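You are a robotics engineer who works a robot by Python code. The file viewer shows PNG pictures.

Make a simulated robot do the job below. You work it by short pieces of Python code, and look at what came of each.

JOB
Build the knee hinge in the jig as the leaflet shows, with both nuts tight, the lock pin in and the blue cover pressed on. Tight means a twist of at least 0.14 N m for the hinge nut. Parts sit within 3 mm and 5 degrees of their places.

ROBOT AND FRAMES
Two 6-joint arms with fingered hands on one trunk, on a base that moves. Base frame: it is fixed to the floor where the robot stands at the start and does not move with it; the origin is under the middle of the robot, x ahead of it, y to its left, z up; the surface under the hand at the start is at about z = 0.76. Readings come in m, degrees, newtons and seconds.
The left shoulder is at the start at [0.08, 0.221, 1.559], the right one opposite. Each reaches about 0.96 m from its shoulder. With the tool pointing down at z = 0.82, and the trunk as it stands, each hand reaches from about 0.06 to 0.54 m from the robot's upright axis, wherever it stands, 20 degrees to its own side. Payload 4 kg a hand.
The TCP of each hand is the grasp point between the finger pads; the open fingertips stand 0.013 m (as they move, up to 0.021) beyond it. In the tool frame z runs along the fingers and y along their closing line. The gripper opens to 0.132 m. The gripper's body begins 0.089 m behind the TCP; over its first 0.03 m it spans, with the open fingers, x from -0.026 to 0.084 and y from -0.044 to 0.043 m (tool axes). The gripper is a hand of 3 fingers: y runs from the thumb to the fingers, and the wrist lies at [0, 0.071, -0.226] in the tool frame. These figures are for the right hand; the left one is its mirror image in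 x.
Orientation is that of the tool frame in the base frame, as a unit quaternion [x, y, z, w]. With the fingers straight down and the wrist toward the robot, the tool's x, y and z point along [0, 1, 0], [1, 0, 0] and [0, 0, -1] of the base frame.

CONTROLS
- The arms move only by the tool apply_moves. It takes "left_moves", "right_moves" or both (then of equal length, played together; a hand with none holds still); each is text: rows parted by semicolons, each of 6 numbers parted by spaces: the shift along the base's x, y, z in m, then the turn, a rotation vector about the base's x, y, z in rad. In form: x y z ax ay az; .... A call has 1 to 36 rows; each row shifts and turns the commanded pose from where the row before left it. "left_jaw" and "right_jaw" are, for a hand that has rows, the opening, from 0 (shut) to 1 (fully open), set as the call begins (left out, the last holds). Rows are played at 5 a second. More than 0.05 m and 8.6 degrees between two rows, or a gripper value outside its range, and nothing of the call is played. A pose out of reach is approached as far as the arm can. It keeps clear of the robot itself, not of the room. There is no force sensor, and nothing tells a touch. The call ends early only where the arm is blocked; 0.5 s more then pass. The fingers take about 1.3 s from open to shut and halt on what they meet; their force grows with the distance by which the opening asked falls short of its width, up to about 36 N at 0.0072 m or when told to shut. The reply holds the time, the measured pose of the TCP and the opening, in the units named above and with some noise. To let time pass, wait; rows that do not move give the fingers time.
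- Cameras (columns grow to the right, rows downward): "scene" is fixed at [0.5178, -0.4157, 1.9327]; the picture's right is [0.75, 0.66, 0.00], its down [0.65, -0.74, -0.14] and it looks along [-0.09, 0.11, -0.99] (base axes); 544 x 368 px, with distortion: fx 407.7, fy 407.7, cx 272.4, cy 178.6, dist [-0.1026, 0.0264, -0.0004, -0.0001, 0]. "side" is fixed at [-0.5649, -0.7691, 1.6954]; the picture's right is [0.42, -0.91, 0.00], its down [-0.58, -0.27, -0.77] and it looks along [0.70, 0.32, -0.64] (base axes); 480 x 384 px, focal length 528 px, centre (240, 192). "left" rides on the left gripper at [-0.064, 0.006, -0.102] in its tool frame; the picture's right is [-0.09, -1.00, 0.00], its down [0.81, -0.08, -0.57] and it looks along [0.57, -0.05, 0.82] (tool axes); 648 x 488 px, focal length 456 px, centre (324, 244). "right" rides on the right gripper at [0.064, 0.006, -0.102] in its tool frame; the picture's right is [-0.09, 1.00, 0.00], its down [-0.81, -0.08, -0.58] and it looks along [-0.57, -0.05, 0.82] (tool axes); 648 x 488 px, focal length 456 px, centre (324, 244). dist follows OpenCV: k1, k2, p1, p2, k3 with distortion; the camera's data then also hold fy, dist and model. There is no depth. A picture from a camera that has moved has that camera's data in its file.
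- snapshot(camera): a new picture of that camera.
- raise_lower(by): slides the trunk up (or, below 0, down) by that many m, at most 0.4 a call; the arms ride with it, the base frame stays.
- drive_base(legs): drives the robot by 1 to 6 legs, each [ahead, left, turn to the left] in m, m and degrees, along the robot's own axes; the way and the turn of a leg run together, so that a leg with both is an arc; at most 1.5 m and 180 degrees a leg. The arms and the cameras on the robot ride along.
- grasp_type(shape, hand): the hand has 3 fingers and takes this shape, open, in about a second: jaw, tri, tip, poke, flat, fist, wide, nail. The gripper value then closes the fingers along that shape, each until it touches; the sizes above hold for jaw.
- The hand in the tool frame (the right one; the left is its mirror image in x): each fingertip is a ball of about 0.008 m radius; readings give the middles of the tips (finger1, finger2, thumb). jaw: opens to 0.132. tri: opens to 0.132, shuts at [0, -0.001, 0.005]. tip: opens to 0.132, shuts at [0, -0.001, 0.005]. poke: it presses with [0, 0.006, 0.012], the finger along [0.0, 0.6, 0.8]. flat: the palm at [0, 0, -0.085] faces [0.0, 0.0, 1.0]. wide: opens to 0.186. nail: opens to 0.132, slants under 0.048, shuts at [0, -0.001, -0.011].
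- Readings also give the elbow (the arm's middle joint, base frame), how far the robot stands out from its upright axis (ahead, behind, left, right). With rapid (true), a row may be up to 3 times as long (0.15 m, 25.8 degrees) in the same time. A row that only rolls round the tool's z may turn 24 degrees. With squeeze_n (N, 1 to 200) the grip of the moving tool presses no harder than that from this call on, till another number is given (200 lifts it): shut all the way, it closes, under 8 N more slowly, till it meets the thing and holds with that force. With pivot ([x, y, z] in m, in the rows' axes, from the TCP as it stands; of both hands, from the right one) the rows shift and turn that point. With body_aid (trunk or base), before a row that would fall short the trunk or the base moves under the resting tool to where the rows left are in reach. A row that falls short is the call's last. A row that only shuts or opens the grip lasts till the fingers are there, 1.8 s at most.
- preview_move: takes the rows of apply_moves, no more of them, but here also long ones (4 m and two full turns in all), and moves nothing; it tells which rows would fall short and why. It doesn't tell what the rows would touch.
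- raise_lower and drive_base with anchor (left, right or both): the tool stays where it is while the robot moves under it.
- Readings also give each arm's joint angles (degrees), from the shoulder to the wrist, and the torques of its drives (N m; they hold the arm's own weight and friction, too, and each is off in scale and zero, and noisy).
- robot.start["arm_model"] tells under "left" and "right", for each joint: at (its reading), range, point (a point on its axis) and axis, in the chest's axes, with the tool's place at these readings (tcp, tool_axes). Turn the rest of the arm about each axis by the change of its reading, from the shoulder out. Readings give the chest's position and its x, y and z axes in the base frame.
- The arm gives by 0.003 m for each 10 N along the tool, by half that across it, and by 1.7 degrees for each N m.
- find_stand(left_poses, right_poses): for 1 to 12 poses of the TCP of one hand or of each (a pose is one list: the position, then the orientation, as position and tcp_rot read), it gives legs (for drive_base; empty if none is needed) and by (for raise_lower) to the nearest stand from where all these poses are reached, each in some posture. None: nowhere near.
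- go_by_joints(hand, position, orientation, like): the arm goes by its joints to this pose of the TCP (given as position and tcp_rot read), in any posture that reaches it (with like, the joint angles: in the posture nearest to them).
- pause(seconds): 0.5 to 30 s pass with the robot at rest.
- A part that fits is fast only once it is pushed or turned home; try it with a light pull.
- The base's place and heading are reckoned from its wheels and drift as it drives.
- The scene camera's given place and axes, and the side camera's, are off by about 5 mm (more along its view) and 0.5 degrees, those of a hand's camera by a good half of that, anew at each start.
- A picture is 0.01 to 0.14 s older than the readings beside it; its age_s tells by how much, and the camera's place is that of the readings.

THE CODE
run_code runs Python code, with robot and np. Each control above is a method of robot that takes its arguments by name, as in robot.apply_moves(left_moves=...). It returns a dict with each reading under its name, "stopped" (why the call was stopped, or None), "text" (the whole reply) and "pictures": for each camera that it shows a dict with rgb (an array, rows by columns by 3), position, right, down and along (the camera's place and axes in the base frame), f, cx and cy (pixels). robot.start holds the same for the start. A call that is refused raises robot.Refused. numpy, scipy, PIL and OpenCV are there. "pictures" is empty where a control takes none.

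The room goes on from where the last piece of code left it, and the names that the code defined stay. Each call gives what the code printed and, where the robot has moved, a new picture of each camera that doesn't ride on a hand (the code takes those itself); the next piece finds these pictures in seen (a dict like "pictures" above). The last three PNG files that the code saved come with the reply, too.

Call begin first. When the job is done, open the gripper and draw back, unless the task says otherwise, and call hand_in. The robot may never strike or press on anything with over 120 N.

Request:
begin()

```text
The code runs in /workdir/runs/start0.
time: 0.0
left_position: [0.6008, 0.2201, 0.9442]
left_tcp_rot: [0.707, 0.707, -0.001, 0.0]
left_width: 0.1319
left_shape: jaw
left_fingertips: [[-0.0117, 0.0738, 0.0057], [0.0119, 0.074, 0.0053], [-0.0004, -0.075, 0.0043]]
left_joint angles: [0.0, 38.8, 0.0, 37.0, 0.0, -115.7, 0.0]
left_joint torques: [-0.14, 12.71, 0.3, 9.84, 0.06, -0.82, 0.05]
left_elbow: [0.3436, 0.2195, 1.2879]
right_position: [0.601, -0.2206, 0.9435]
right_tcp_rot: [0.707, 0.707, 0.0, -0.001]
right_width: 0.132
right_shape: jaw
right_fingertips: [[0.0123, 0.0735, 0.0049], [-0.0116, 0.0747, 0.0052], [-0.0004, -0.075, 0.0033]]
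right_joint angles: [0.0, 38.8, 0.0, 37.2, 0.0, -115.9, 0.0]
right_joint torques: [-0.7, 24.43, 0.88, 6.43, 0.18, -0.57, 0.0]
right_elbow: [0.3428, -0.2216, 1.291]
trunk travel left (down, up): [-0.811, 0.029]
robot x, y, heading: [-0.0014, -0.0007, 0.1]
stands out: [0.726, 0.29, 0.292, 0.293]
chest position: [0.0061, 0.0009, 1.5582]
chest axes: [[1.0, 0.0, -0.0036], [0.0, 1.0, 0.0], [0.0036, 0.0, 1.0]]
at 0 s; pictures: scene, side
```

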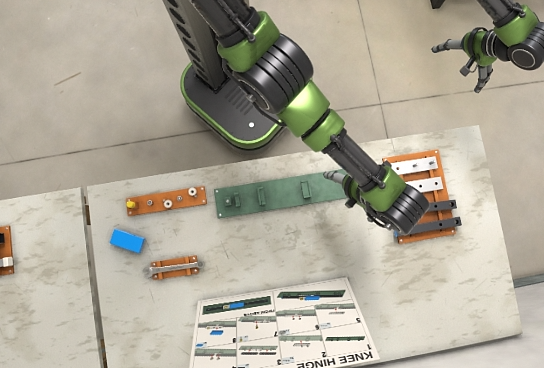

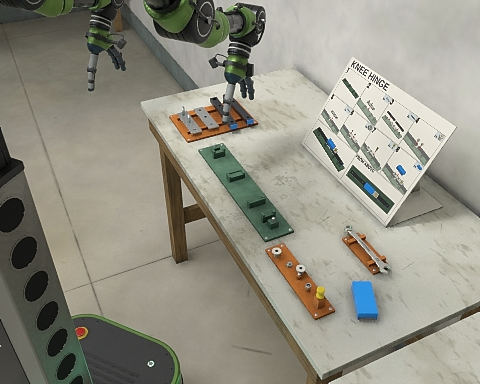

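```python
import numpy as np, cv2, json
from PIL import Image
print(robot.start.keys())
print(robot.start['arm_model'])
for k,p in robot.start['pictures'].items():
    print(k,{a:(b if a!='rgb' else b.shape) for a,b in p.items()})
def save(p,name,sc=2,crop=None):
    im=p['rgb'] if isinstance(p,dict) else p
    if crop: im=im[crop[1]:crop[3],crop[0]:crop[2]]
    im=cv2.resize(im,None,fx=sc,fy=sc,interpolation=cv2.INTER_CUBIC)
    Image.fromarray(im).save(name)
r=robot.snapshot(camera='right')
print(r.keys())
print(r['text'])
save(r['pictures']['right'],'r.png',1.5)
save(robot.start['pictures']['scene'],'scene.png',3)
save(robot.start['pictures']['side'],'side.png',3)
```

```text
dict_keys(['stopped', 'text', 'time', 'left_position', 'left_tcp_rot', 'left_width', 'left_shape', 'left_fingertips', 'left_joint angles', 'left_joint torques', 'left_elbow', 'right_position', 'right_tcp_rot', 'right_width', 'right_shape', 'right_fingertips', 'right_joint angles', 'right_joint torques', 'right_elbow', 'trunk travel left (down, up)', 'robot x, y, heading', 'stands out', 'chest position', 'chest axes', 'pictures', 'arm_model'])
{'left': {'at': [0.01, 38.83, 0.0, 37.04, 0.01, -115.73, 0.0], 'range': [[-107.0, 107.0], [-66.0, 124.0], [0.0, 0.0], [2.0, 147.0], [-164.0, 164.0], [-115.0, 115.0], [-172.0, 172.0]], 'point': [[0.074, 0.2209, 0.104], [0.0744, 0.2209, 0.0004], [0.1453, 0.2209, -0.087], [0.34, 0.2209, -0.267], [0.4371, 0.2209, -0.3302], [0.6629, 0.2209, -0.3861], [0.6182, 0.2209, -0.44]], 'axis': [[-0.0036, 0.0, 1.0], [0.0001, -1.0, 0.0], [0.0, 0.0, 0.0], [0.0001, -1.0, 0.0], [-0.9706, -0.0001, 0.2407], [0.0002, -1.0, 0.0002], [0.6382, 0.0003, 0.7698]], 'slides': [False, False, False, False, False, False, False], 'tcp': [0.5935, 0.2209, -0.6122], 'tool_axes': [[-0.0002, 1.0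, -0.0002], [1.0, 0.0002, 0.0059], [0.0059, -0.0002, -1.0]]}, 'right': {'at': [0.0, 38.79, 0.0, 37.22, 0.0, -115.88, 0.0], 'range': [[-107.0, 107.0], [-66.0, 124.0], [0.0, 0.0], [2.0, 147.0], [-164.0, 164.0], [-115.0, 115.0], [-172.0, 172.0]], 'point': [[0.074, -0.2208, 0.104], [0.0744, -0.2208, 0.0004], [0.1452, -0.2208, -0.087], [0.3399, -0.2208, -0.2672], [0.4371, -0.2208, -0.3301], [0.663, -0.2208, -0.3855], [0.6183, -0.2208, -0.4394]], 'axis': [[0.0036, 0.0, -1.0], [0.0, -1.0, 0.0], [0.0, 0.0, 0.0], [0.0, -1.0, 0.0], [0.9712, 0.0, -0.2383], [0.0, -1.0, 0.0001], [-0.6383, 0.0, -0.7698]], 'slides': [False, False, False, False, False, False, False], 'tcp': [0.5936, -0.2208, -0.6115], 'tool_axes': [[0.0, 1.0, -0.0001], [1.0, 0.0, 0.0059], [0.0059, -0.0001, -1.0]]}}
scene {'position': array([ 0.5178, -0.4157,  1.9327]), 'right': array([0.7518, 0.6593, 0.    ]), 'down': array([ 0.6528, -0.7443, -0.141 ]), 'along': array([-0.093,  0.106, -0.99 ]), 'f': 407.7, 'cx': 272.4, 'cy': 178.6, 'fy': 407.7, 'dist': array([-1.026e-01,  2.640e-02, -4.000e-04, -1.000e-04,  0.000e+00]), 'model': 'radial', 'age_s': 0.09, 'rgb': (368, 544, 3)}
right {'position': array([ 0.6058, -0.1583,  1.0437]), 'right': array([ 0.9957, -0.0932, -0.0016]), 'down': array([-0.0753, -0.814 ,  0.5759]), 'along': array([-0.0549, -0.5734, -0.8175]), 'f': 455.5, 'cx': 324.0, 'cy': 244.0, 'age_s': 0.017, 'rgb': (488, 648, 3)}
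left {'position': array([0.6065, 0.1572, 1.0451]), 'right': array([-0.9958, -0.0921,  0.0017]), 'down': array([-0.0744,  0.8152,  0.5744]), 'along': array([-0.0542,  0.5719, -0.8185]), 'f': 455.5, 'cx': 324.0, 'cy': 244.0, 'age_s': 0.041, 'rgb': (488, 648, 3)}
side {'position': array([-0.5649, -0.7691,  1.6954]), 'right': array([ 0.4166, -0.9091,  0.    ]), 'down': array([-0.5801, -0.2658, -0.77  ]), 'along': array([ 0.7   ,  0.3208, -0.6381]), 'f': 527.5, 'cx': 240.0, 'cy': 192.0, 'age_s': 0.093, 'rgb': (384, 480, 3)}
dict_keys(['stopped', 'text', 'taken', 'pictures'])
taken
at 0 s; pictures: r.png, scene.png, side.png
```

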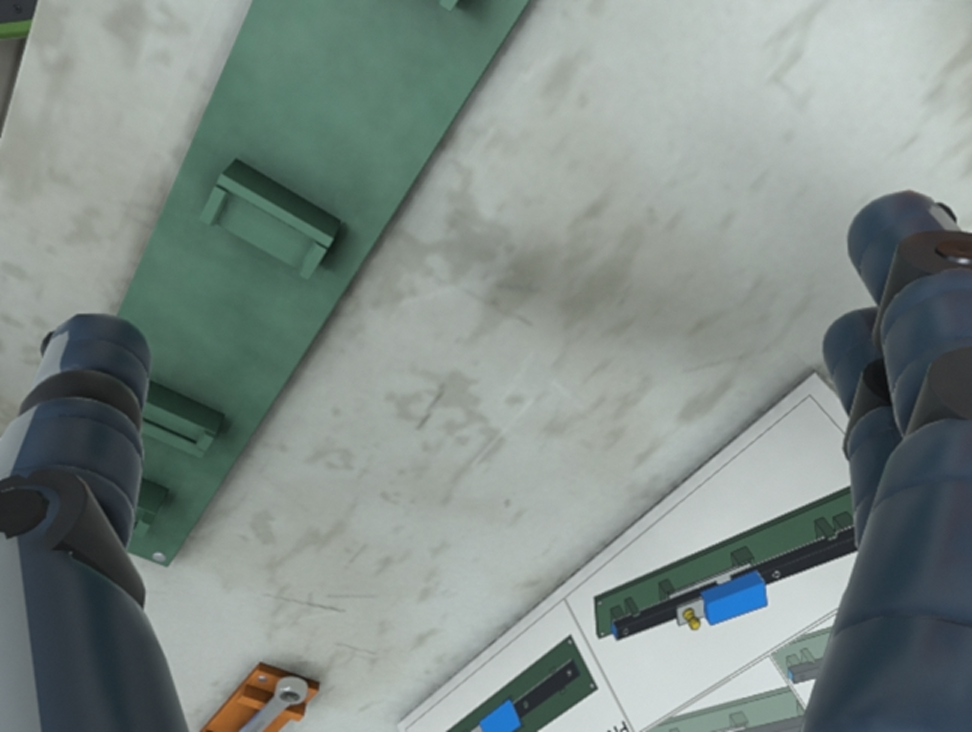

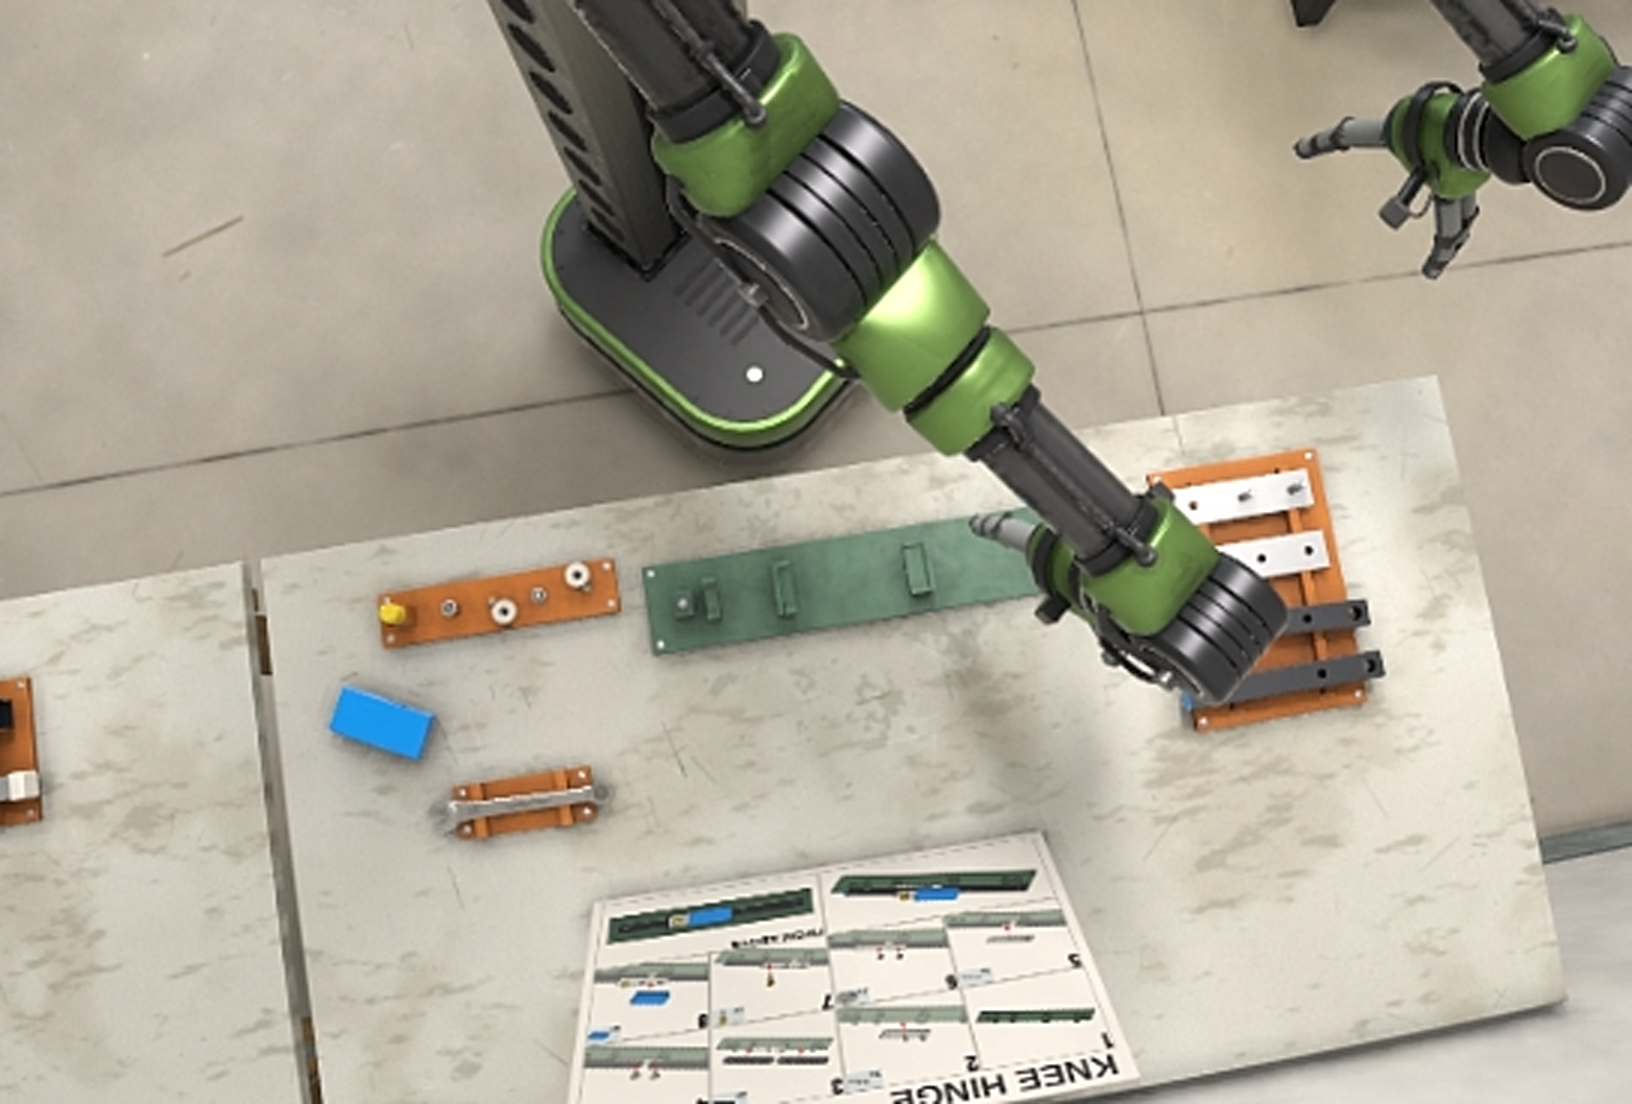

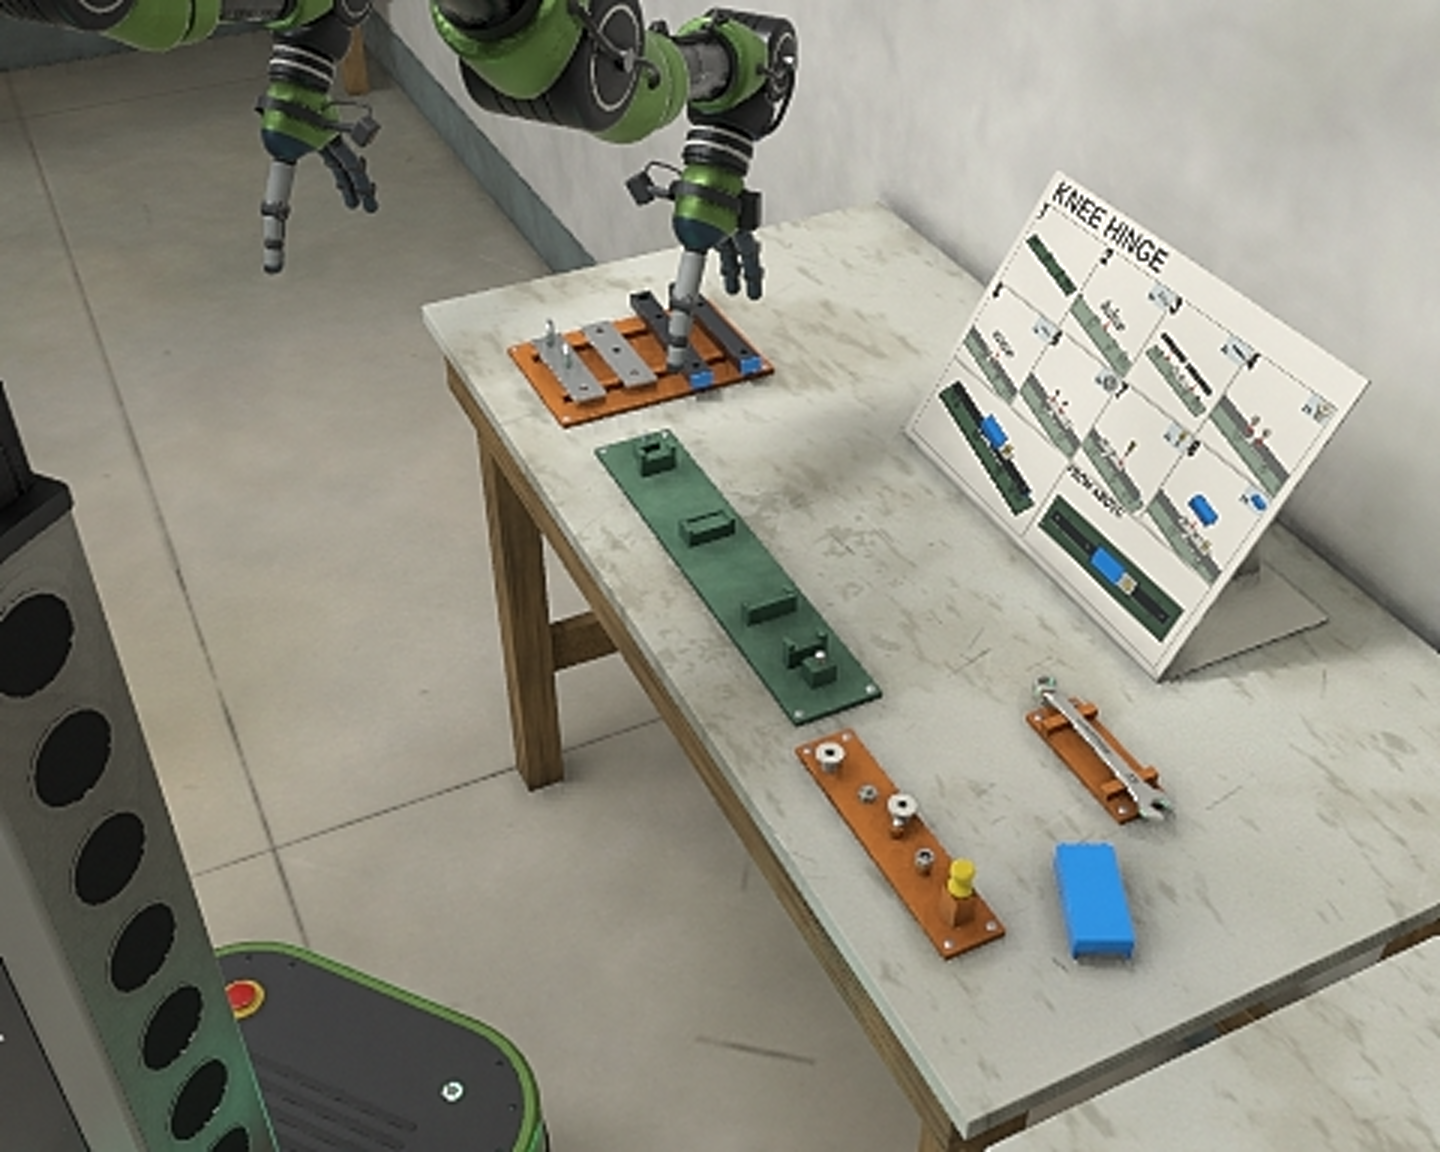

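```python
from scipy.spatial.transform import Rotation as Rot
np.set_printoptions(precision=4,suppress=True,linewidth=150)
def ray(p,u,v):
    if 'dist' in p and p['dist'] is not None:
        K=np.array([[p['f'],0,p['cx']],[0,p.get('fy',p['f']),p['cy']],[0,0,1.]])
        x,y=cv2.undistortPoints(np.array([[[u,v]]],float),K,np.array(p['dist'],float))[0,0]
    else:
        x=(u-p['cx'])/p['f'];y=(v-p['cy'])/p['f']
    d=np.array(p['along'])+x*np.array(p['right'])+y*np.array(p['down'])
    return np.array(p['position'],float),d/np.linalg.norm(d)
def onz(p,u,v,z):
    o,d=ray(p,u,v); return o+d*(z-o[2])/d[2]
def proj(p,X):
    X=np.atleast_2d(X)-np.array(p['position'])
    x=X@np.array(p['right']);y=X@np.array(p['down']);z=X@np.array(p['along'])
    x=x/z;y=y/z
    if 'dist' in p and p['dist'] is not None:
        k1,k2,p1,p2,k3=p['dist'];r2=x*x+y*y;s=1+k1*r2+k2*r2**2+k3*r2**3
        x,y=x*s+2*p1*x*y+p2*(r2+2*x*x),y*s+p1*(r2+2*y*y)+2*p2*x*y
    return np.stack([p['cx']+p['f']*x,p['cy']+p.get('fy',p['f'])*y],1)
def tri(obs):
    A=np.zeros((3,3));b=np.zeros(3)
    for p,u,v in obs:
        o,d=ray(p,u,v);M=np.eye(3)-np.outer(d,d);A+=M;b+=M@o
    X=np.linalg.solve(A,b)
    return X,[np.round(proj(p,X)[0]-[u,v],1) for p,u,v in obs]
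S=robot.start['pictures']['scene'];D=robot.start['pictures']['side']
def s3(u,v): return ((u+.5)/3-.5,(v+.5)/3-.5)
for n,a,b in [('table near left',(1437,376),(423,305)),('table near right',(260,558),(965,1130)),('jig r near screw',(650,574),(798,714)),('jig r far screw',(660,644),(872,689)),('leaflet bl',(1043,832),(905,432)),('leaflet br',(594,900),(1160,680)),('leaflet tl',(1138,1083),(1058,171)),
  ('yellow',(391,612),(961,868)),('bush1',(577,575),(829,752)),('bush2',(504,610),(902,803)),('nut1',(539,595),(868,794)),('nut2',(450,607),(924,859)),('trayL far',(1202,722),(765,369))]:
    print(n,tri([(S,*s3(*a)),(D,*s3(*b))]),onz(S,*s3(*a),0.76))
```

```text
table near left (array([0.7742, 0.2393, 0.7579]), [array([-1.3,  2.8]), array([-2.5, -1. ])]) [0.7714 0.248  0.76  ]
table near right (array([ 0.0103, -0.6738,  0.7632]), [array([-0.9,  1.6]), array([-2.8, -0.2])]) [ 0.0076 -0.6692  0.76  ]
jig r near screw (array([ 0.3131, -0.4303,  0.7702]), [array([-0.9,  1.9]), array([-2.5, -0.3])]) [ 0.3094 -0.4246  0.76  ]
jig r far screw (array([ 0.3657, -0.4748,  0.7708]), [array([-1.1,  2.3]), array([-2.9, -0.3])]) [ 0.3621 -0.4682  0.76  ]
leaflet bl (array([ 0.7553, -0.368 ,  0.7592]), [array([-0.9,  2.1]), array([-2.1, -0.1])]) [ 0.7532 -0.362   0.76  ]
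leaflet br (array([ 0.4787, -0.6935,  0.769 ]), [array([-1.2,  2.3]), array([-2.9,  0.1])]) [ 0.4767 -0.6886  0.76  ]
leaflet tl (array([ 0.8723, -0.4679,  1.0196]), [array([-0.3,  0.7]), array([-0.6,  0. ])]) [ 0.9724 -0.4808  0.76  ]
yellow (array([ 0.1662, -0.6139,  0.8247]), [array([-1. ,  1.9]), array([-2.8, -0.2])]) [ 0.1441 -0.6196  0.76  ]
bush1 (array([ 0.2652, -0.4763,  0.7898]), [array([-0.9,  1.9]), array([-2.5, -0.3])]) [ 0.2567 -0.4722  0.76  ]
bush2 (array([ 0.2361, -0.5469,  0.7918]), [array([-1. ,  2.1]), array([-2.8, -0.2])]) [ 0.2264 -0.5443  0.76  ]
nut1 (array([ 0.2478, -0.5158,  0.7762]), [array([-1.,  2.]), array([-2.8, -0.3])]) [ 0.2421 -0.511   0.76  ]
nut2 (array([ 0.1941, -0.5795,  0.7876]), [array([-1.,  2.]), array([-2.9, -0.2])]) [ 0.1846 -0.5773  0.76  ]
trayL far (array([ 0.8044, -0.1883,  0.7616]), [array([-0.8,  1.9]), array([-1.8, -0.3])]) [ 0.803  -0.1823  0.76  ]
at 0 s; pictures: none, as the robot has not moved
```

```python
TH=np.radians(-40)
RT=Rot.from_euler('z',TH).as_matrix()   # table frame -> base frame
def T2B(p): return RT@np.array(p,float)
def B2T(p): return RT.T@np.array(p,float)
def ortho(p,a0,a1,l0,l1,z,res=0.001):
    A=np.arange(a1,a0,-res);L=np.arange(l1,l0,-res)
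    AA,LL=np.meshgrid(A,L,indexing='ij')
    X=np.stack([AA.ravel(),LL.ravel(),np.full(AA.size,z)],1)@RT.T
    uv=proj(p,X).astype(np.float32)
    return cv2.remap(p['rgb'],uv[:,0].reshape(AA.shape),uv[:,1].reshape(AA.shape),cv2.INTER_CUBIC)
def grid(im,a1,l1,res,step=0.05):
    im=im.copy();H,W=im.shape[:2]
    for a in np.arange(np.floor(a1/step)*step,a1-H*res,-step):
        r=int(round((a1-a)/res));cv2.line(im,(0,r),(12,r),(255,0,0),1);cv2.putText(im,'%.3f'%a,(14,r+4),0,0.4,(255,0,0),1)
    for l in np.arange(np.floor(l1/step)*step,l1-W*res,-step):
        c=int(round((l1-l)/res));cv2.line(im,(c,0),(c,12),(255,0,0),1);cv2.putText(im,'%.3f'%l,(c-20,24),0,0.4,(255,0,0),1)
    return im
Image.fromarray(grid(ortho(S,0.38,1.05,-0.6,0.7,0.77),1.05,0.7,0.001)).save('o1.png')
Image.fromarray(grid(ortho(D,0.38,1.05,-0.6,0.7,0.77),1.05,0.7,0.001)).save('o2.png')
AM=robot.start['arm_model']
def fk(h,q):
    m=AM[h];R=np.eye(3);t=np.zeros(3);pts=[]
    for i in range(7):
        ax=np.array(m['axis'][i]);pt=np.array(m['point'][i]);pts.append(R@pt+t)
        if np.linalg.norm(ax)<.5: continue
        Ri=Rot.from_rotvec(ax/np.linalg.norm(ax)*np.radians(q[i]-m['at'][i])).as_matrix()
        t=R@(pt-Ri@pt)+t;R=R@Ri
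    return R@np.array(m['tcp'])+t, R@np.array(m['tool_axes']).T, pts
print(fk('right',AM['right']['at']))
```

```text
(array([ 0.5936, -0.2208, -0.6115]), array([[ 0.    ,  1.    ,  0.0059],
       [ 1.    ,  0.    , -0.0001],
       [-0.0001,  0.0059, -1.    ]]), [array([ 0.074 , -0.2208,  0.104 ]), array([ 0.0744, -0.2208,  0.0004]), array([ 0.1452, -0.2208, -0.087 ]), array([ 0.3399, -0.2208, -0.2672]), array([ 0.4371, -0.2208, -0.3301]), array([ 0.663 , -0.2208, -0.3855]), array([ 0.6183, -0.2208, -0.4394])])
at 0 s; pictures: o1.png, o2.png
```

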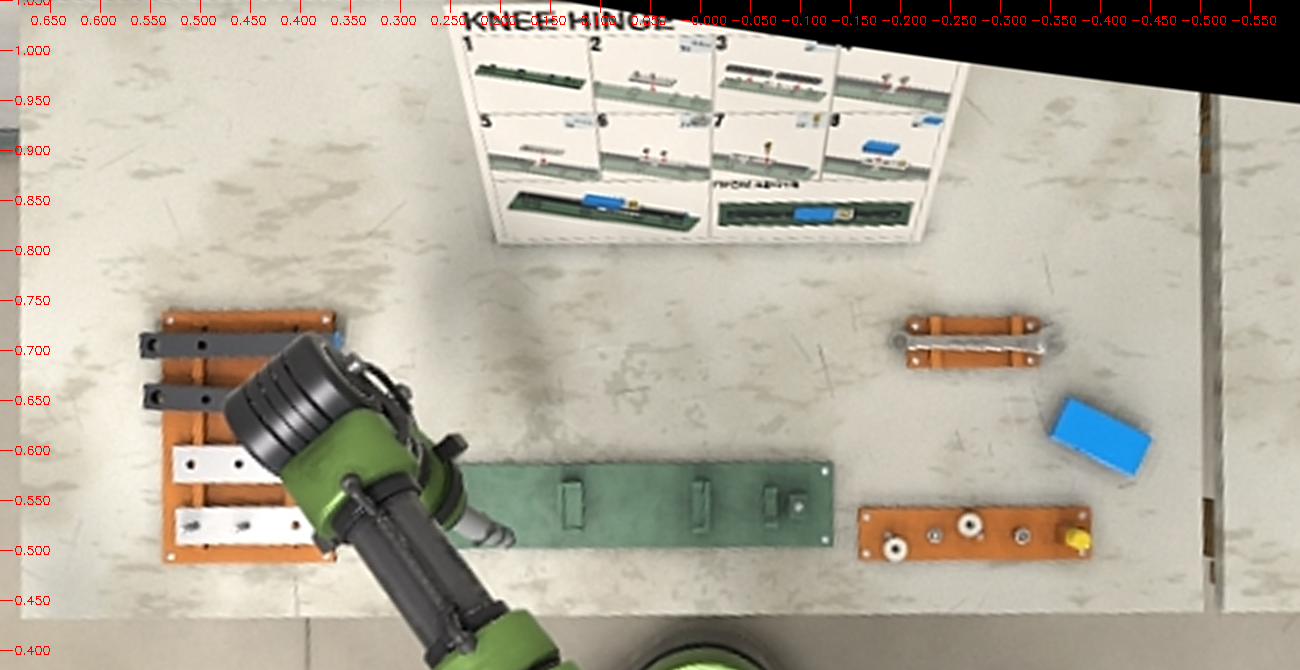

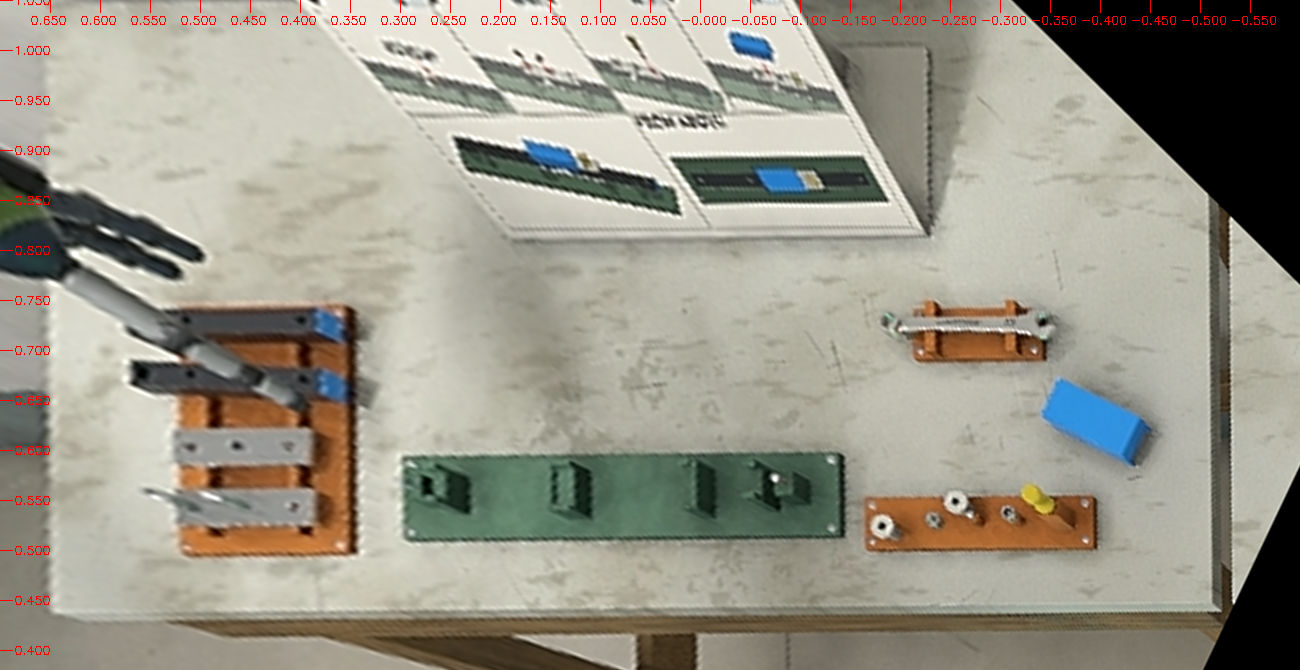

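```python
from scipy.optimize import least_squares
def Rdown(psi):
    c,s=np.cos(np.radians(psi)),np.sin(np.radians(psi))
    y=np.array([c,s,0]);z=np.array([0,0,-1.]);x=np.cross(y,z)
    return np.stack([x,y,z],1)
IDX=[0,1,3,4,5,6]
def _rod(a,t):
    K=np.array([[0,-a[2],a[1]],[a[2],0,-a[0]],[-a[1],a[0],0]]);return np.eye(3)+np.sin(t)*K+(1-np.cos(t))*K@K
AMn={h:dict(ax=[np.array(a)/max(np.linalg.norm(a),1e-9) for a in AM[h]['axis']],pt=[np.array(a) for a in AM[h]['point']],at=np.array(AM[h]['at']),rg=np.array(AM[h]['range']),tcp=np.array(AM[h]['tcp']),R=Rot.from_matrix(np.array(AM[h]['tool_axes']).T).as_matrix()) for h in AM}
def fkj(h,q):
    m=AMn[h];R=np.eye(3);t=np.zeros(3);P=[];Ax=[]
    for i in IDX:
        P.append(R@m['pt'][i]+t);Ax.append(R@m['ax'][i])
        Ri=_rod(m['ax'][i],np.radians(q[i]-m['at'][i]))
        t=R@(m['pt'][i]-Ri@m['pt'][i])+t;R=R@Ri
    p=R@m['tcp']+t;P=np.array(P);Ax=np.array(Ax)
    J=np.vstack([np.cross(Ax,p-P).T,Ax.T])
    return p,R@m['R'],J,P
def ik(h,p,R,q0,it=40,lim=True):
    q=np.array(q0,float);rg=AMn[h]['rg']
    for k in range(it):
        pp,RR,J,_=fkj(h,q)
        e=np.r_[p-pp,0.3*Rot.from_matrix(R@RR.T).as_rotvec()]
        if np.linalg.norm(e)<1e-5: break
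        J=J.copy();J[3:]*=0.3
        dq=np.degrees(np.linalg.solve(J.T@J+1e-5*np.eye(6),J.T@e))
        dq*=min(1,20/np.abs(dq).max())
        q[IDX]+=dq
        if lim: q=np.clip(q,rg[:,0],rg[:,1])
    return q,np.linalg.norm(e)
def yawscan(h,pc):
    out={}
    for sg in (1,-1):
        q=AMn[h]['at'].copy();q[3]=60
        for psi in range(0,200,10):
            q,e=ik(h,pc,Rdown(sg*psi),q,lim=False)
            rg=AMn[h]['rg']
            ok=e<1e-3 and np.all(q[IDX]>=rg[IDX,0]) and np.all(q[IDX]<=rg[IDX,1])
            out[sg*psi]=(ok,q.copy())
    return out
import time
t0=time.time()
print('yaw -190..190')
for hz in (1.558,1.45,1.35,1.25):
  for h,n,pp in [('right','hinge',(0.545,0.0,0.81)),('left','hinge',(0.545,0.0,0.81)),('right','pin',(0.51,-0.45,0.81)),('right','wrench',(0.71,-0.36,0.78)),('left','bar',(0.71,0.38,0.78)),('left','plate',(0.52,0.38,0.78))]:
    o=yawscan(h,np.array(pp)-[0.006,0,hz])
    print(hz,h,n.ljust(7),''.join(('|' if k==0 else '')+('#' if o[k][0] else '.') for k in sorted(o)))
print(time.time()-t0)
```

```text
yaw -190..190
1.558 right hinge   ...................|....................
1.558 left hinge   ...................|.........#######....
1.558 right pin     ########...........|......#.............
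1.558 right wrench  ...................|....................
1.558 left bar     ...................|....................
1.558 left plate   ...........#.......|............#.......
1.45 right hinge   .....##############|####################
1.45 left hinge   ###################|###############.....
1.45 right pin     ###############...#|###############.....
1.45 right wrench  ...................|....................
1.45 left bar     ...................|....................
1.45 left plate   ....###############|####################
1.35 right hinge   .....###########...|..........##########
1.35 left hinge   ##########.........|....###########.....
1.35 right pin     ##########.........|.....##########.....
1.35 right wrench  .#######...........|.........#..........
1.35 left bar     ...................|............#.......
1.35 left plate   ....###########....|.........###########
1.25 right hinge   .....########......|............########
1.25 left hinge   ########...........|.......########.....
1.25 right pin     ########...........|.......########.....
1.25 right wrench  ...................|....................
1.25 left bar     ....##########.....|....................
1.25 left plate   ....#########......|...........#########
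8.05593752861023
at 0 s; pictures: none, as the robot has not moved
```

```python
print(B2T(onz(S,*s3(750,462),0.1)),B2T(onz(S,*s3(750,440),0.2)),B2T(onz(S,*s3(650,275),0.2)))
for fw in (0.10,0.16):
 for hz in (1.558,1.51,1.46):
  for h,n,pp in [('right','hinge',(0.545,0.0,0.81)),('left','hinge',(0.545,0.0,0.81)),('right','hingeup',(0.545,0.0,0.90)),('right','pin',(0.51,-0.45,0.81)),('right','wrench',(0.71,-0.36,0.78)),('left','bar',(0.71,0.38,0.78)),('left','plate',(0.52,0.38,0.78))]:
    o=yawscan(h,np.array(pp)-[0.006+fw,0,hz])
    print(fw,hz,h.ljust(6),n.ljust(7),''.join(('|' if k==0 else '')+('#' if o[k][0] else '.') for k in sorted(o)),o[0][1].round(0))
```

```text
[ 0.2759 -0.0314  0.1   ] [ 0.2649 -0.0242  0.2   ] [-0.0064 -0.1353  0.2   ]
0.1 1.558 right  hinge   .....##############|######.............. [-27.  30.   0.  27.  17. -94.  22.]
0.1 1.558 left   hinge   ###################|###############..... [-27.  30.   0.  27.  17. -94.  22.]
0.1 1.558 right  hingeup .....##############|.......############# [ -27.   18.    0.   63.   19. -117.   30.]
0.1 1.558 right  pin     ###################|###############..... [ 30.  21.   0.  42. -19. -99. -27.]
0.1 1.558 right  wrench  ...................|.................... [ 13.  38.   0.  20.  -7. -97. -11.]
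0.1 1.558 left   bar     ...................|.................... [ 15.  39.   0.  20.  -8. -97. -12.]
0.1 1.558 left   plate   ....###############|#################### [ 21.  22.   0.  35. -14. -95. -18.]
0.1 1.51 right  hinge   .....##############|#################### [ -27.   22.    0.   51.   18. -108.   27.]
0.1 1.51 left   hinge   ###################|###############..... [ -27.   22.    0.   51.   18. -108.   27.]
0.1 1.51 right  hingeup .....############..|.........########### [ -27.   17.    0.   73.   21. -125.   34.]
0.1 1.51 right  pin     ###################|###############..... [  30.   16.    0.   59.  -20. -110.  -31.]
0.1 1.51 right  wrench  ######.............|...........######... [  13.   41.    0.   20.   -8. -100.  -11.]
0.1 1.51 left   bar     ....#####..........|...............##### [  15.   41.    0.   20.   -9. -100.  -13.]
0.1 1.51 left   plate   ....###############|#################### [  21.   14.    0.   56.  -14. -108.  -21.]
0.1 1.46 right  hinge   .....#############.|........############ [ -27.   18.    0.   65.   19. -118.   31.]
0.1 1.46 left   hinge   ############.......|..#############..... [ -27.   18.    0.   65.   19. -118.   31.]
0.1 1.46 right  hingeup .....##########....|...........######### [ -27.   17.    0.   82.   24. -133.   38.]
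0.1 1.46 right  pin     ###########........|..#############..... [  30.   13.    0.   71.  -22. -119.  -35.]
0.1 1.46 right  wrench  ##########.........|.......#............ [  13.   44.    0.   20.   -8. -103.  -12.]
0.1 1.46 left   bar     ...................|.................... [  15.   44.    0.   20.   -9. -103.  -13.]
0.1 1.46 left   plate   ....##############.|.......############# [  21.   11.    0.   69.  -15. -118.  -24.]
0.16 1.558 right  hinge   .....##############|#################### [ -31.   15.    0.   51.   20. -102.   28.]
0.16 1.558 left   hinge   ###################|###############..... [ -31.   15.    0.   51.   20. -102.   28.]
0.16 1.558 right  hingeup ......############.|.........########### [ -31.    9.    0.   75.   22. -119.   35.]
0.16 1.558 right  pin     ###################|##############...... [  34.   10.    0.   58.  -22. -102.  -32.]
0.16 1.558 right  wrench  ######.............|..........#......... [ 15.  34.   0.  22.  -9. -96. -12.]
0.16 1.558 left   bar     ...................|..............#..... [ 16.  35.   0.  23. -10. -96. -14.]
0.16 1.558 left   plate   .....##############|#################### [  25.    9.    0.   54.  -16. -100.  -22.]
0.16 1.51 right  hinge   ......#############|##....############## [ -31.   11.    0.   66.   21. -111.   32.]
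0.16 1.51 left   hinge   ##############....#|##############...... [ -31.   11.    0.   66.   21. -111.   32.]
0.16 1.51 right  hingeup ......###########..|..........########## [ -31.    8.    0.   85.   24. -126.   39.]
0.16 1.51 right  pin     #############.....#|##############...... [  34.    7.    0.   71.  -23. -111.  -36.]
0.16 1.51 right  wrench  ###########........|......##########.... [  14.   33.    0.   30.   -9. -102.  -13.]
0.16 1.51 left   bar     ....##########.....|..........########## [  16.   34.    0.   30.  -10. -102.  -15.]
0.16 1.51 left   plate   .....##############|#################### [  25.    4.    0.   69.  -17. -110.  -25.]
0.16 1.46 right  hinge   ......############.|.........########### [ -31.    9.    0.   77.   22. -120.   36.]
0.16 1.46 left   hinge   ###########........|..############...... [ -31.    9.    0.   77.   22. -120.   36.]
0.16 1.46 right  hingeup ......##########...|............######## [ -31.    8.    0.   93.   27. -134.   44.]
0.16 1.46 right  pin     ##########.........|..############...... [  34.    5.    0.   82.  -25. -120.  -40.]
0.16 1.46 right  wrench  ................###|################.... [  14.   42.    0.   19.   -9. -100.  -13.]
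0.16 1.46 left   bar     ..................#|.....############### [ 16.  52.   0.  -2. -10. -89. -13.]
0.16 1.46 left   plate   .....#############.|........############ [  25.    2.    0.   81.  -18. -119.  -28.]
at 0 s; pictures: none, as the robot has not moved
```

```python
ST={'last':robot.start}
CMD={}
def meas(h,r=None):
    r=r or ST['last']
    return B2T(r[h+'_position']), RT.T@Rot.from_quat(r[h+'_tcp_rot']).as_matrix()
def sync(h): CMD[h]=list(meas(h))
for h in ('left','right'): sync(h)
def yawof(R): return np.degrees(np.arctan2(R[1,1],R[0,1]))
def rep(h,r=None):
    r=r or ST['last'];p,R=meas(h,r)
    e=(p-CMD[h][0])*1000;er=np.degrees(Rot.from_matrix(R@CMD[h][1].T).as_rotvec())
    print(f"{h[0]} t={r['time']:.1f} p={p} yaw={yawof(R):.1f} z={R[:,2].round(3)} err_mm={e.round(1)} err_deg={er.round(1)} w={r[h+'_width']:.4f} q={np.round(r[h+'_joint angles']).astype(int)} ch={r['chest position'][2]:.3f} stop={r['stopped']}")
def rows_between(p0,R0,p1,R1,step=0.03,astep=7):
    rv=Rot.from_matrix(R1@R0.T).as_rotvec();d=p1-p0
    n=max(1,int(np.ceil(np.linalg.norm(d)/step-1e-9)),int(np.ceil(np.degrees(np.linalg.norm(rv))/astep-1e-9)))
    return [np.r_[d/n,rv/n]]*n
def fmt(rows): return '; '.join(' '.join('%.6f'%v for v in np.r_[RT@r[:3],RT@r[3:]]) for r in rows)
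def play(h,rows,jaw=None,quiet=False,**kw):
    for i in range(0,len(rows),36):
        ch=rows[i:i+36];a={h+'_moves':fmt(ch)}
        if jaw is not None: a[h+'_jaw']=float(jaw)
        r=robot.apply_moves(**a,**kw);ST['last']=r
        for w in ch:
            CMD[h][0]=CMD[h][0]+w[:3];CMD[h][1]=Rot.from_rotvec(w[3:]).as_matrix()@CMD[h][1]
        if r['stopped']:
            print('STOPPED',r['stopped']);rep(h);sync(h);return r
    if not quiet: rep(h)
    return r
def path(h,wps,step=0.03,astep=7):
    p,R=CMD[h];rows=[]
    for p1,R1 in wps:
        p1=p if p1 is None else np.array(p1,float);R1=R if R1 is None else (Rdown(R1) if np.isscalar(R1) else R1)
        rows+=rows_between(p,R,p1,R1,step,astep);p,R=p1,R1
    return rows
def go(h,p=None,R=None,step=0.03,astep=7,jaw=None,**kw):
    return play(h,path(h,[(p,R)],step,astep),jaw,**kw)
def rel(h,d,step=0.03,**kw): return go(h,CMD[h][0]+np.array(d,float),None,step,**kw)
def prev(h,wps):
    r=robot.preview_move(**{h+'_moves':fmt(path(h,wps,0.3,60))});print(r['text'][:900]);return r
def snap(c): return robot.snapshot(camera=c)['pictures'][c]
print(CMD)
# base x axis is yaw +40 in table frame
prev('right',[(B2T([0.47,-0.25,0.98]),130)])
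prev('left',[(B2T([0.47,0.25,0.98]),-50)])
```

```text
{'left': [array([0.3188, 0.5548, 0.9442]), array([[-0.6428,  0.766 , -0.0002],
       [ 0.766 ,  0.6428, -0.002 ],
       [-0.0014, -0.0014, -1.    ]])], 'right': [array([0.6022, 0.2173, 0.9435]), array([[-0.6428,  0.766 , -0.002 ],
       [ 0.766 ,  0.6428,  0.0002],
       [ 0.0014, -0.0014, -1.    ]])]}
right hand would fall short: row 1, 2 (row 1: joint 5 at its end (1 is at the shoulder); short by 0.069 m and 45.0 degrees; another posture of the arm reaches the last pose; with body_aid the robot looks for a place from which the rows are in reach)
right fingertips at the last pose, as now bent (base frame): [[0.455, -0.176, 0.975], [0.479, -0.176, 0.975], [0.467, -0.325, 0.976]]
left hand would fall short: row 1, 2 (row 1: joint 5 at its end (1 is at the shoulder); short by 0.068 m and 44.0 degrees; another posture of the arm reaches the last pose; with body_aid the robot looks for a place from which the rows are in reach)
left fingertips at the last pose, as now bent (base frame): [[0.456, 0.177, 0.974], [0.48, 0.177, 0.974], [0.468, 0.326, 0.975]]
at 0 s; pictures: scene, side
```

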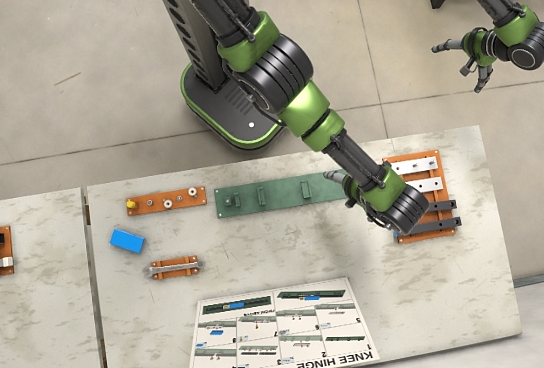

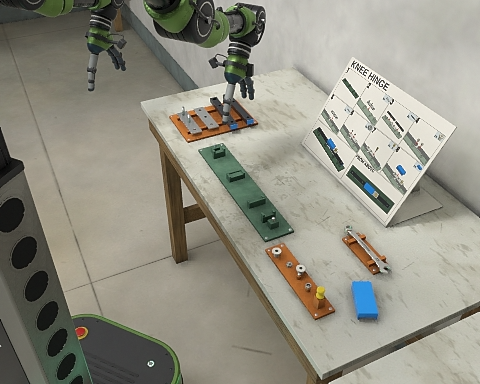

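```python
def chest(r=None):
    r=r or ST['last']
    return B2T(r['chest position']), RT.T@Rot.from_matrix(np.array(r['chest axes']).T).as_matrix()
def ikT(h,p,R,q0=None,dz=0,lim=False):
    c,C=chest();c=c+[0,0,dz]
    if q0 is None: q0=ST['last'][h+'_joint angles']
    return ik(h,C.T@(np.array(p)-c),C.T@R,q0,lim=lim)
def check(h,rows,dz=0,verbose=False):
    p,R=CMD[h];p=p+[0,0,dz];q=np.array(ST['last'][h+'_joint angles'],float);rg=AMn[h]['rg'];worst=(1e9,);Q=[]
    for i,w in enumerate(rows):
        p=p+w[:3];R=Rot.from_rotvec(w[3:]).as_matrix()@R
        q,e=ikT(h,p,R,q,dz);Q.append(q)
        m=np.minimum(q-rg[:,0],rg[:,1]-q);m[2]=99;m[3]-=17
        mm=m.min() if e<1e-3 else -99
        if mm<worst[0]: worst=(round(mm,1),'row',i,'of',len(rows),'j',int(m.argmin()),q.round(0))
        if verbose: print(i,q.round(0),round(e,4))
    print(h,'worst margin',worst,'end',q.round(0));return worst[0]
for h,sg in (('right',1),('left',-1)):
    p0=CMD[h][0]
    rows=path(h,[(B2T([0.59,-sg*0.22,0.91]),40+sg*90),(B2T([0.48,-sg*0.22,0.92]),40+sg*110)])
    check(h,rows,verbose=(sg==1))
```

```text
0 [  -1.   40.    0.   34.   -4. -114.   -7.] 0.0
1 [  -2.   40.    0.   34.   -8. -113.  -13.] 0.0
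2 [  -2.   39.    0.   35.  -13. -112.  -19.] 0.0
3 [  -3.   38.    0.   36.  -17. -111.  -25.] 0.0
4 [  -4.   37.    0.   38.  -20. -110.  -32.] 0.0
5 [  -5.   35.    0.   40.  -24. -108.  -38.] 0.0
6 [  -5.   34.    0.   43.  -27. -106.  -44.] 0.0
7 [  -6.   32.    0.   45.  -30. -104.  -50.] 0.0
8 [  -7.   30.    0.   47.  -33. -101.  -56.] 0.0
9 [ -7.  29.   0.  50. -35. -98. -61.] 0.0
10 [ -7.  27.   0.  52. -37. -95. -67.] 0.0
11 [ -8.  25.   0.  55. -38. -92. -72.] 0.0
12 [ -8.  23.   0.  57. -40. -88. -78.] 0.0
13 [ -8.  17.   0.  67. -40. -88. -84.] 0.0
14 [ -9.  11.   0.  76. -40. -87. -89.] 0.0
15 [ -9.   5.   0.  83. -40. -85. -93.] 0.0
16 [-10.   0.   0.  90. -40. -84. -98.] 0.0
right worst margin (np.float64(1.2), 'row', 0, 'of', 17, 'j', 5, array([  -1.,   40.,    0.,   34.,   -4., -114.,   -7.])) end [-10.   0.   0.  90. -40. -84. -98.]
left worst margin (np.float64(0.9), 'row', 0, 'of', 17, 'j', 5, array([  -1.,   40.,    0.,   34.,   -4., -114.,   -6.])) end [-10.   0.   0.  90. -40. -84. -97.]
at 0 s; pictures: none, as the robot has not moved
```

```python
for h,sg in (('right',1),('left',-1)):
    rows=path(h,[(B2T([0.59,-sg*0.22,0.925]),40+sg*90),(B2T([0.46,-sg*0.22,0.95]),40+sg*110)])
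    play(h,rows)
r=robot.drive_base(legs=[[0,0,-40],[0.17,0.07,0]]);ST['last']=r;print(r['text'])
for h in ('left','right'): sync(h);rep(h)
print(chest())
```

```text
r t=5.0 p=[0.4937 0.1257 0.9519] yaw=149.8 z=[-0.001 -0.002 -1.   ] err_mm=[-0.1 -1.5  1.9] err_deg=[-0.1  0.1 -0.2] w=0.1320 q=[ -11   -4    0  100  -39  -88 -101] ch=1.558 stop=None
l t=9.9 p=[0.2089 0.4637 0.9482] yaw=-69.9 z=[ 0.004 -0.002 -1.   ] err_mm=[-2.  -0.5 -1.8] err_deg=[-0.1 -0.2  0.1] w=0.1319 q=[ -11   -4    0   99  -39  -88 -100] ch=1.559 stop=None
time: 14.2
left_position: [0.6667, -0.1803, 0.9489]
left_tcp_rot: [0.866, -0.5, 0.0, 0.001]
left_width: 0.1319
left_shape: jaw
left_fingertips: [[-0.0117, 0.0738, 0.0057], [0.0119, 0.074, 0.0053], [-0.0004, -0.075, 0.0043]]
left_joint angles: [-10.7, -3.8, 0.0, 99.0, -39.3, -88.0, -100.4]
left_joint torques: [-0.16, 5.4, -0.04, 11.92, -0.24, -0.11, 0.14]
left_elbow: [0.389, 0.0519, 1.1816]
right_position: [0.3827, -0.5195, 0.9512]
right_tcp_rot: [0.176, 0.984, 0.0, 0.001]
right_width: 0.132
right_shape: jaw
right_fingertips: [[0.0123, 0.0735, 0.0049], [-0.0116, 0.0747, 0.0052], [-0.0004, -0.075, 0.0033]]
right_joint angles: [-10.7, -3.7, 0.0, 99.4, -39.4, -88.5, -100.6]
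right_joint torques: [-0.11, 10.37, 0.47, 7.58, -0.2, 0.09, 0.06]
right_elbow: [0.1083, -0.2833, 1.182]
trunk travel left (down, up): [-0.811, 0.029]
robot x, y, heading: [0.1765, -0.055, -40.4]
stands out: [0.495, 0.29, 0.305, 0.306]
chest position: [0.177, -0.0548, 1.5575]
chest axes: [[0.7654, -0.6436, -0.0007], [0.6436, 0.7654, 0.0003], [0.0003, -0.0007, 1.0]]
l t=14.2 p=[0.6266 0.2904 0.9489] yaw=-110.0 z=[ 0.    -0.002 -1.   ] err_mm=[0. 0. 0.] err_deg=[0. 0. 0.] w=0.1319 q=[ -11   -4    0   99  -39  -88 -100] ch=1.558 stop=None
r t=14.2 p=[ 0.6271 -0.152   0.9512] yaw=109.7 z=[ 0.002  0.001 -1.   ] err_mm=[0. 0. 0.] err_deg=[0. 0. 0.] w=0.1320 q=[ -11   -4    0   99  -39  -88 -101] ch=1.558 stop=None
(array([0.1708, 0.0718, 1.5575]), array([[ 1.    ,  0.001 ,  0.0007],
       [-0.001 ,  1.    , -0.0003],
       [-0.0007,  0.0003,  1.    ]]))
at 14 s; pictures: scene, side
```

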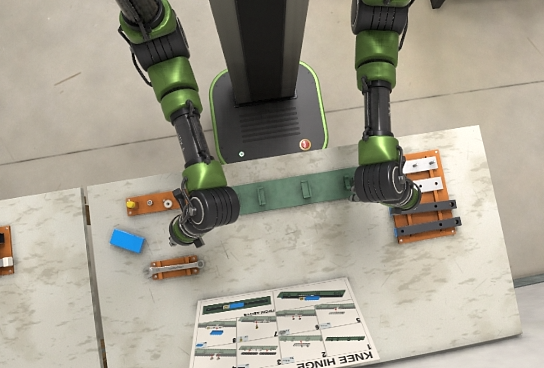

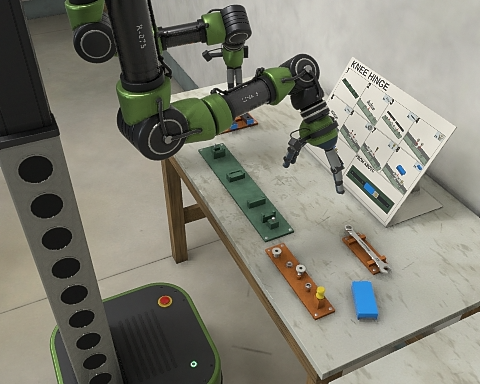

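```python
CAMT={'right':np.array([0.064,0.006,-0.102]),'left':np.array([-0.064,0.006,-0.102])}
def tiltR(psi,rv): return Rot.from_rotvec(np.radians(rv)).as_matrix()@Rdown(psi)
up=np.array([0.158,0,0.258]);up/=np.linalg.norm(up);nrm=np.array([-up[2],0,up[0]])
LB=np.array([0.812,0,0.762])
def leafpose(L,s,d):
    R=tiltR(90,[0,-24,0]);c=LB+up*s+[0,L,0]+nrm*d
    return c-R@CAMT['right'],R
def leafrect(p,L0,L1,s0,s1,res):
    ss=np.arange(s1,s0,-res);L=np.arange(L1,L0,-res);SS,LL=np.meshgrid(ss,L,indexing='ij')
    X=(LB+SS.reshape(-1,1)*up+LL.reshape(-1,1)*np.array([0,1,0]))@RT.T
    uv=proj(p,X).astype(np.float32)
    return cv2.remap(p['rgb'],uv[:,0].reshape(SS.shape),uv[:,1].reshape(SS.shape),cv2.INTER_CUBIC)
pp,RR=leafpose(-0.01,0.16,0.36);print(pp)
rows=path('right',[(pp,RR)])
if check('right',rows)>1:
    play('right',rows)
    P=snap('right');save(P['rgb'][::-1,::-1],'r.png',2.2)
```

```text
[ 0.6885 -0.016   1.0193]
right worst margin (np.float64(13.0), 'row', 5, 'of', 6, 'j', 5, array([ -30.,    4.,    0.,   99.,  -47., -102.,  -62.])) end [ -30.    4.    0.   99.  -47. -102.  -62.]
r t=16.4 p=[ 0.6899 -0.0145  1.0204] yaw=90.1 z=[ 0.405  0.002 -0.914] err_mm=[1.4 1.5 1.1] err_deg=[0.1 0.1 0.1] w=0.1320 q=[ -31    3    0  100  -47 -102  -62] ch=1.558 stop=None
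at 16 s; pictures: scene, side, r.png
```

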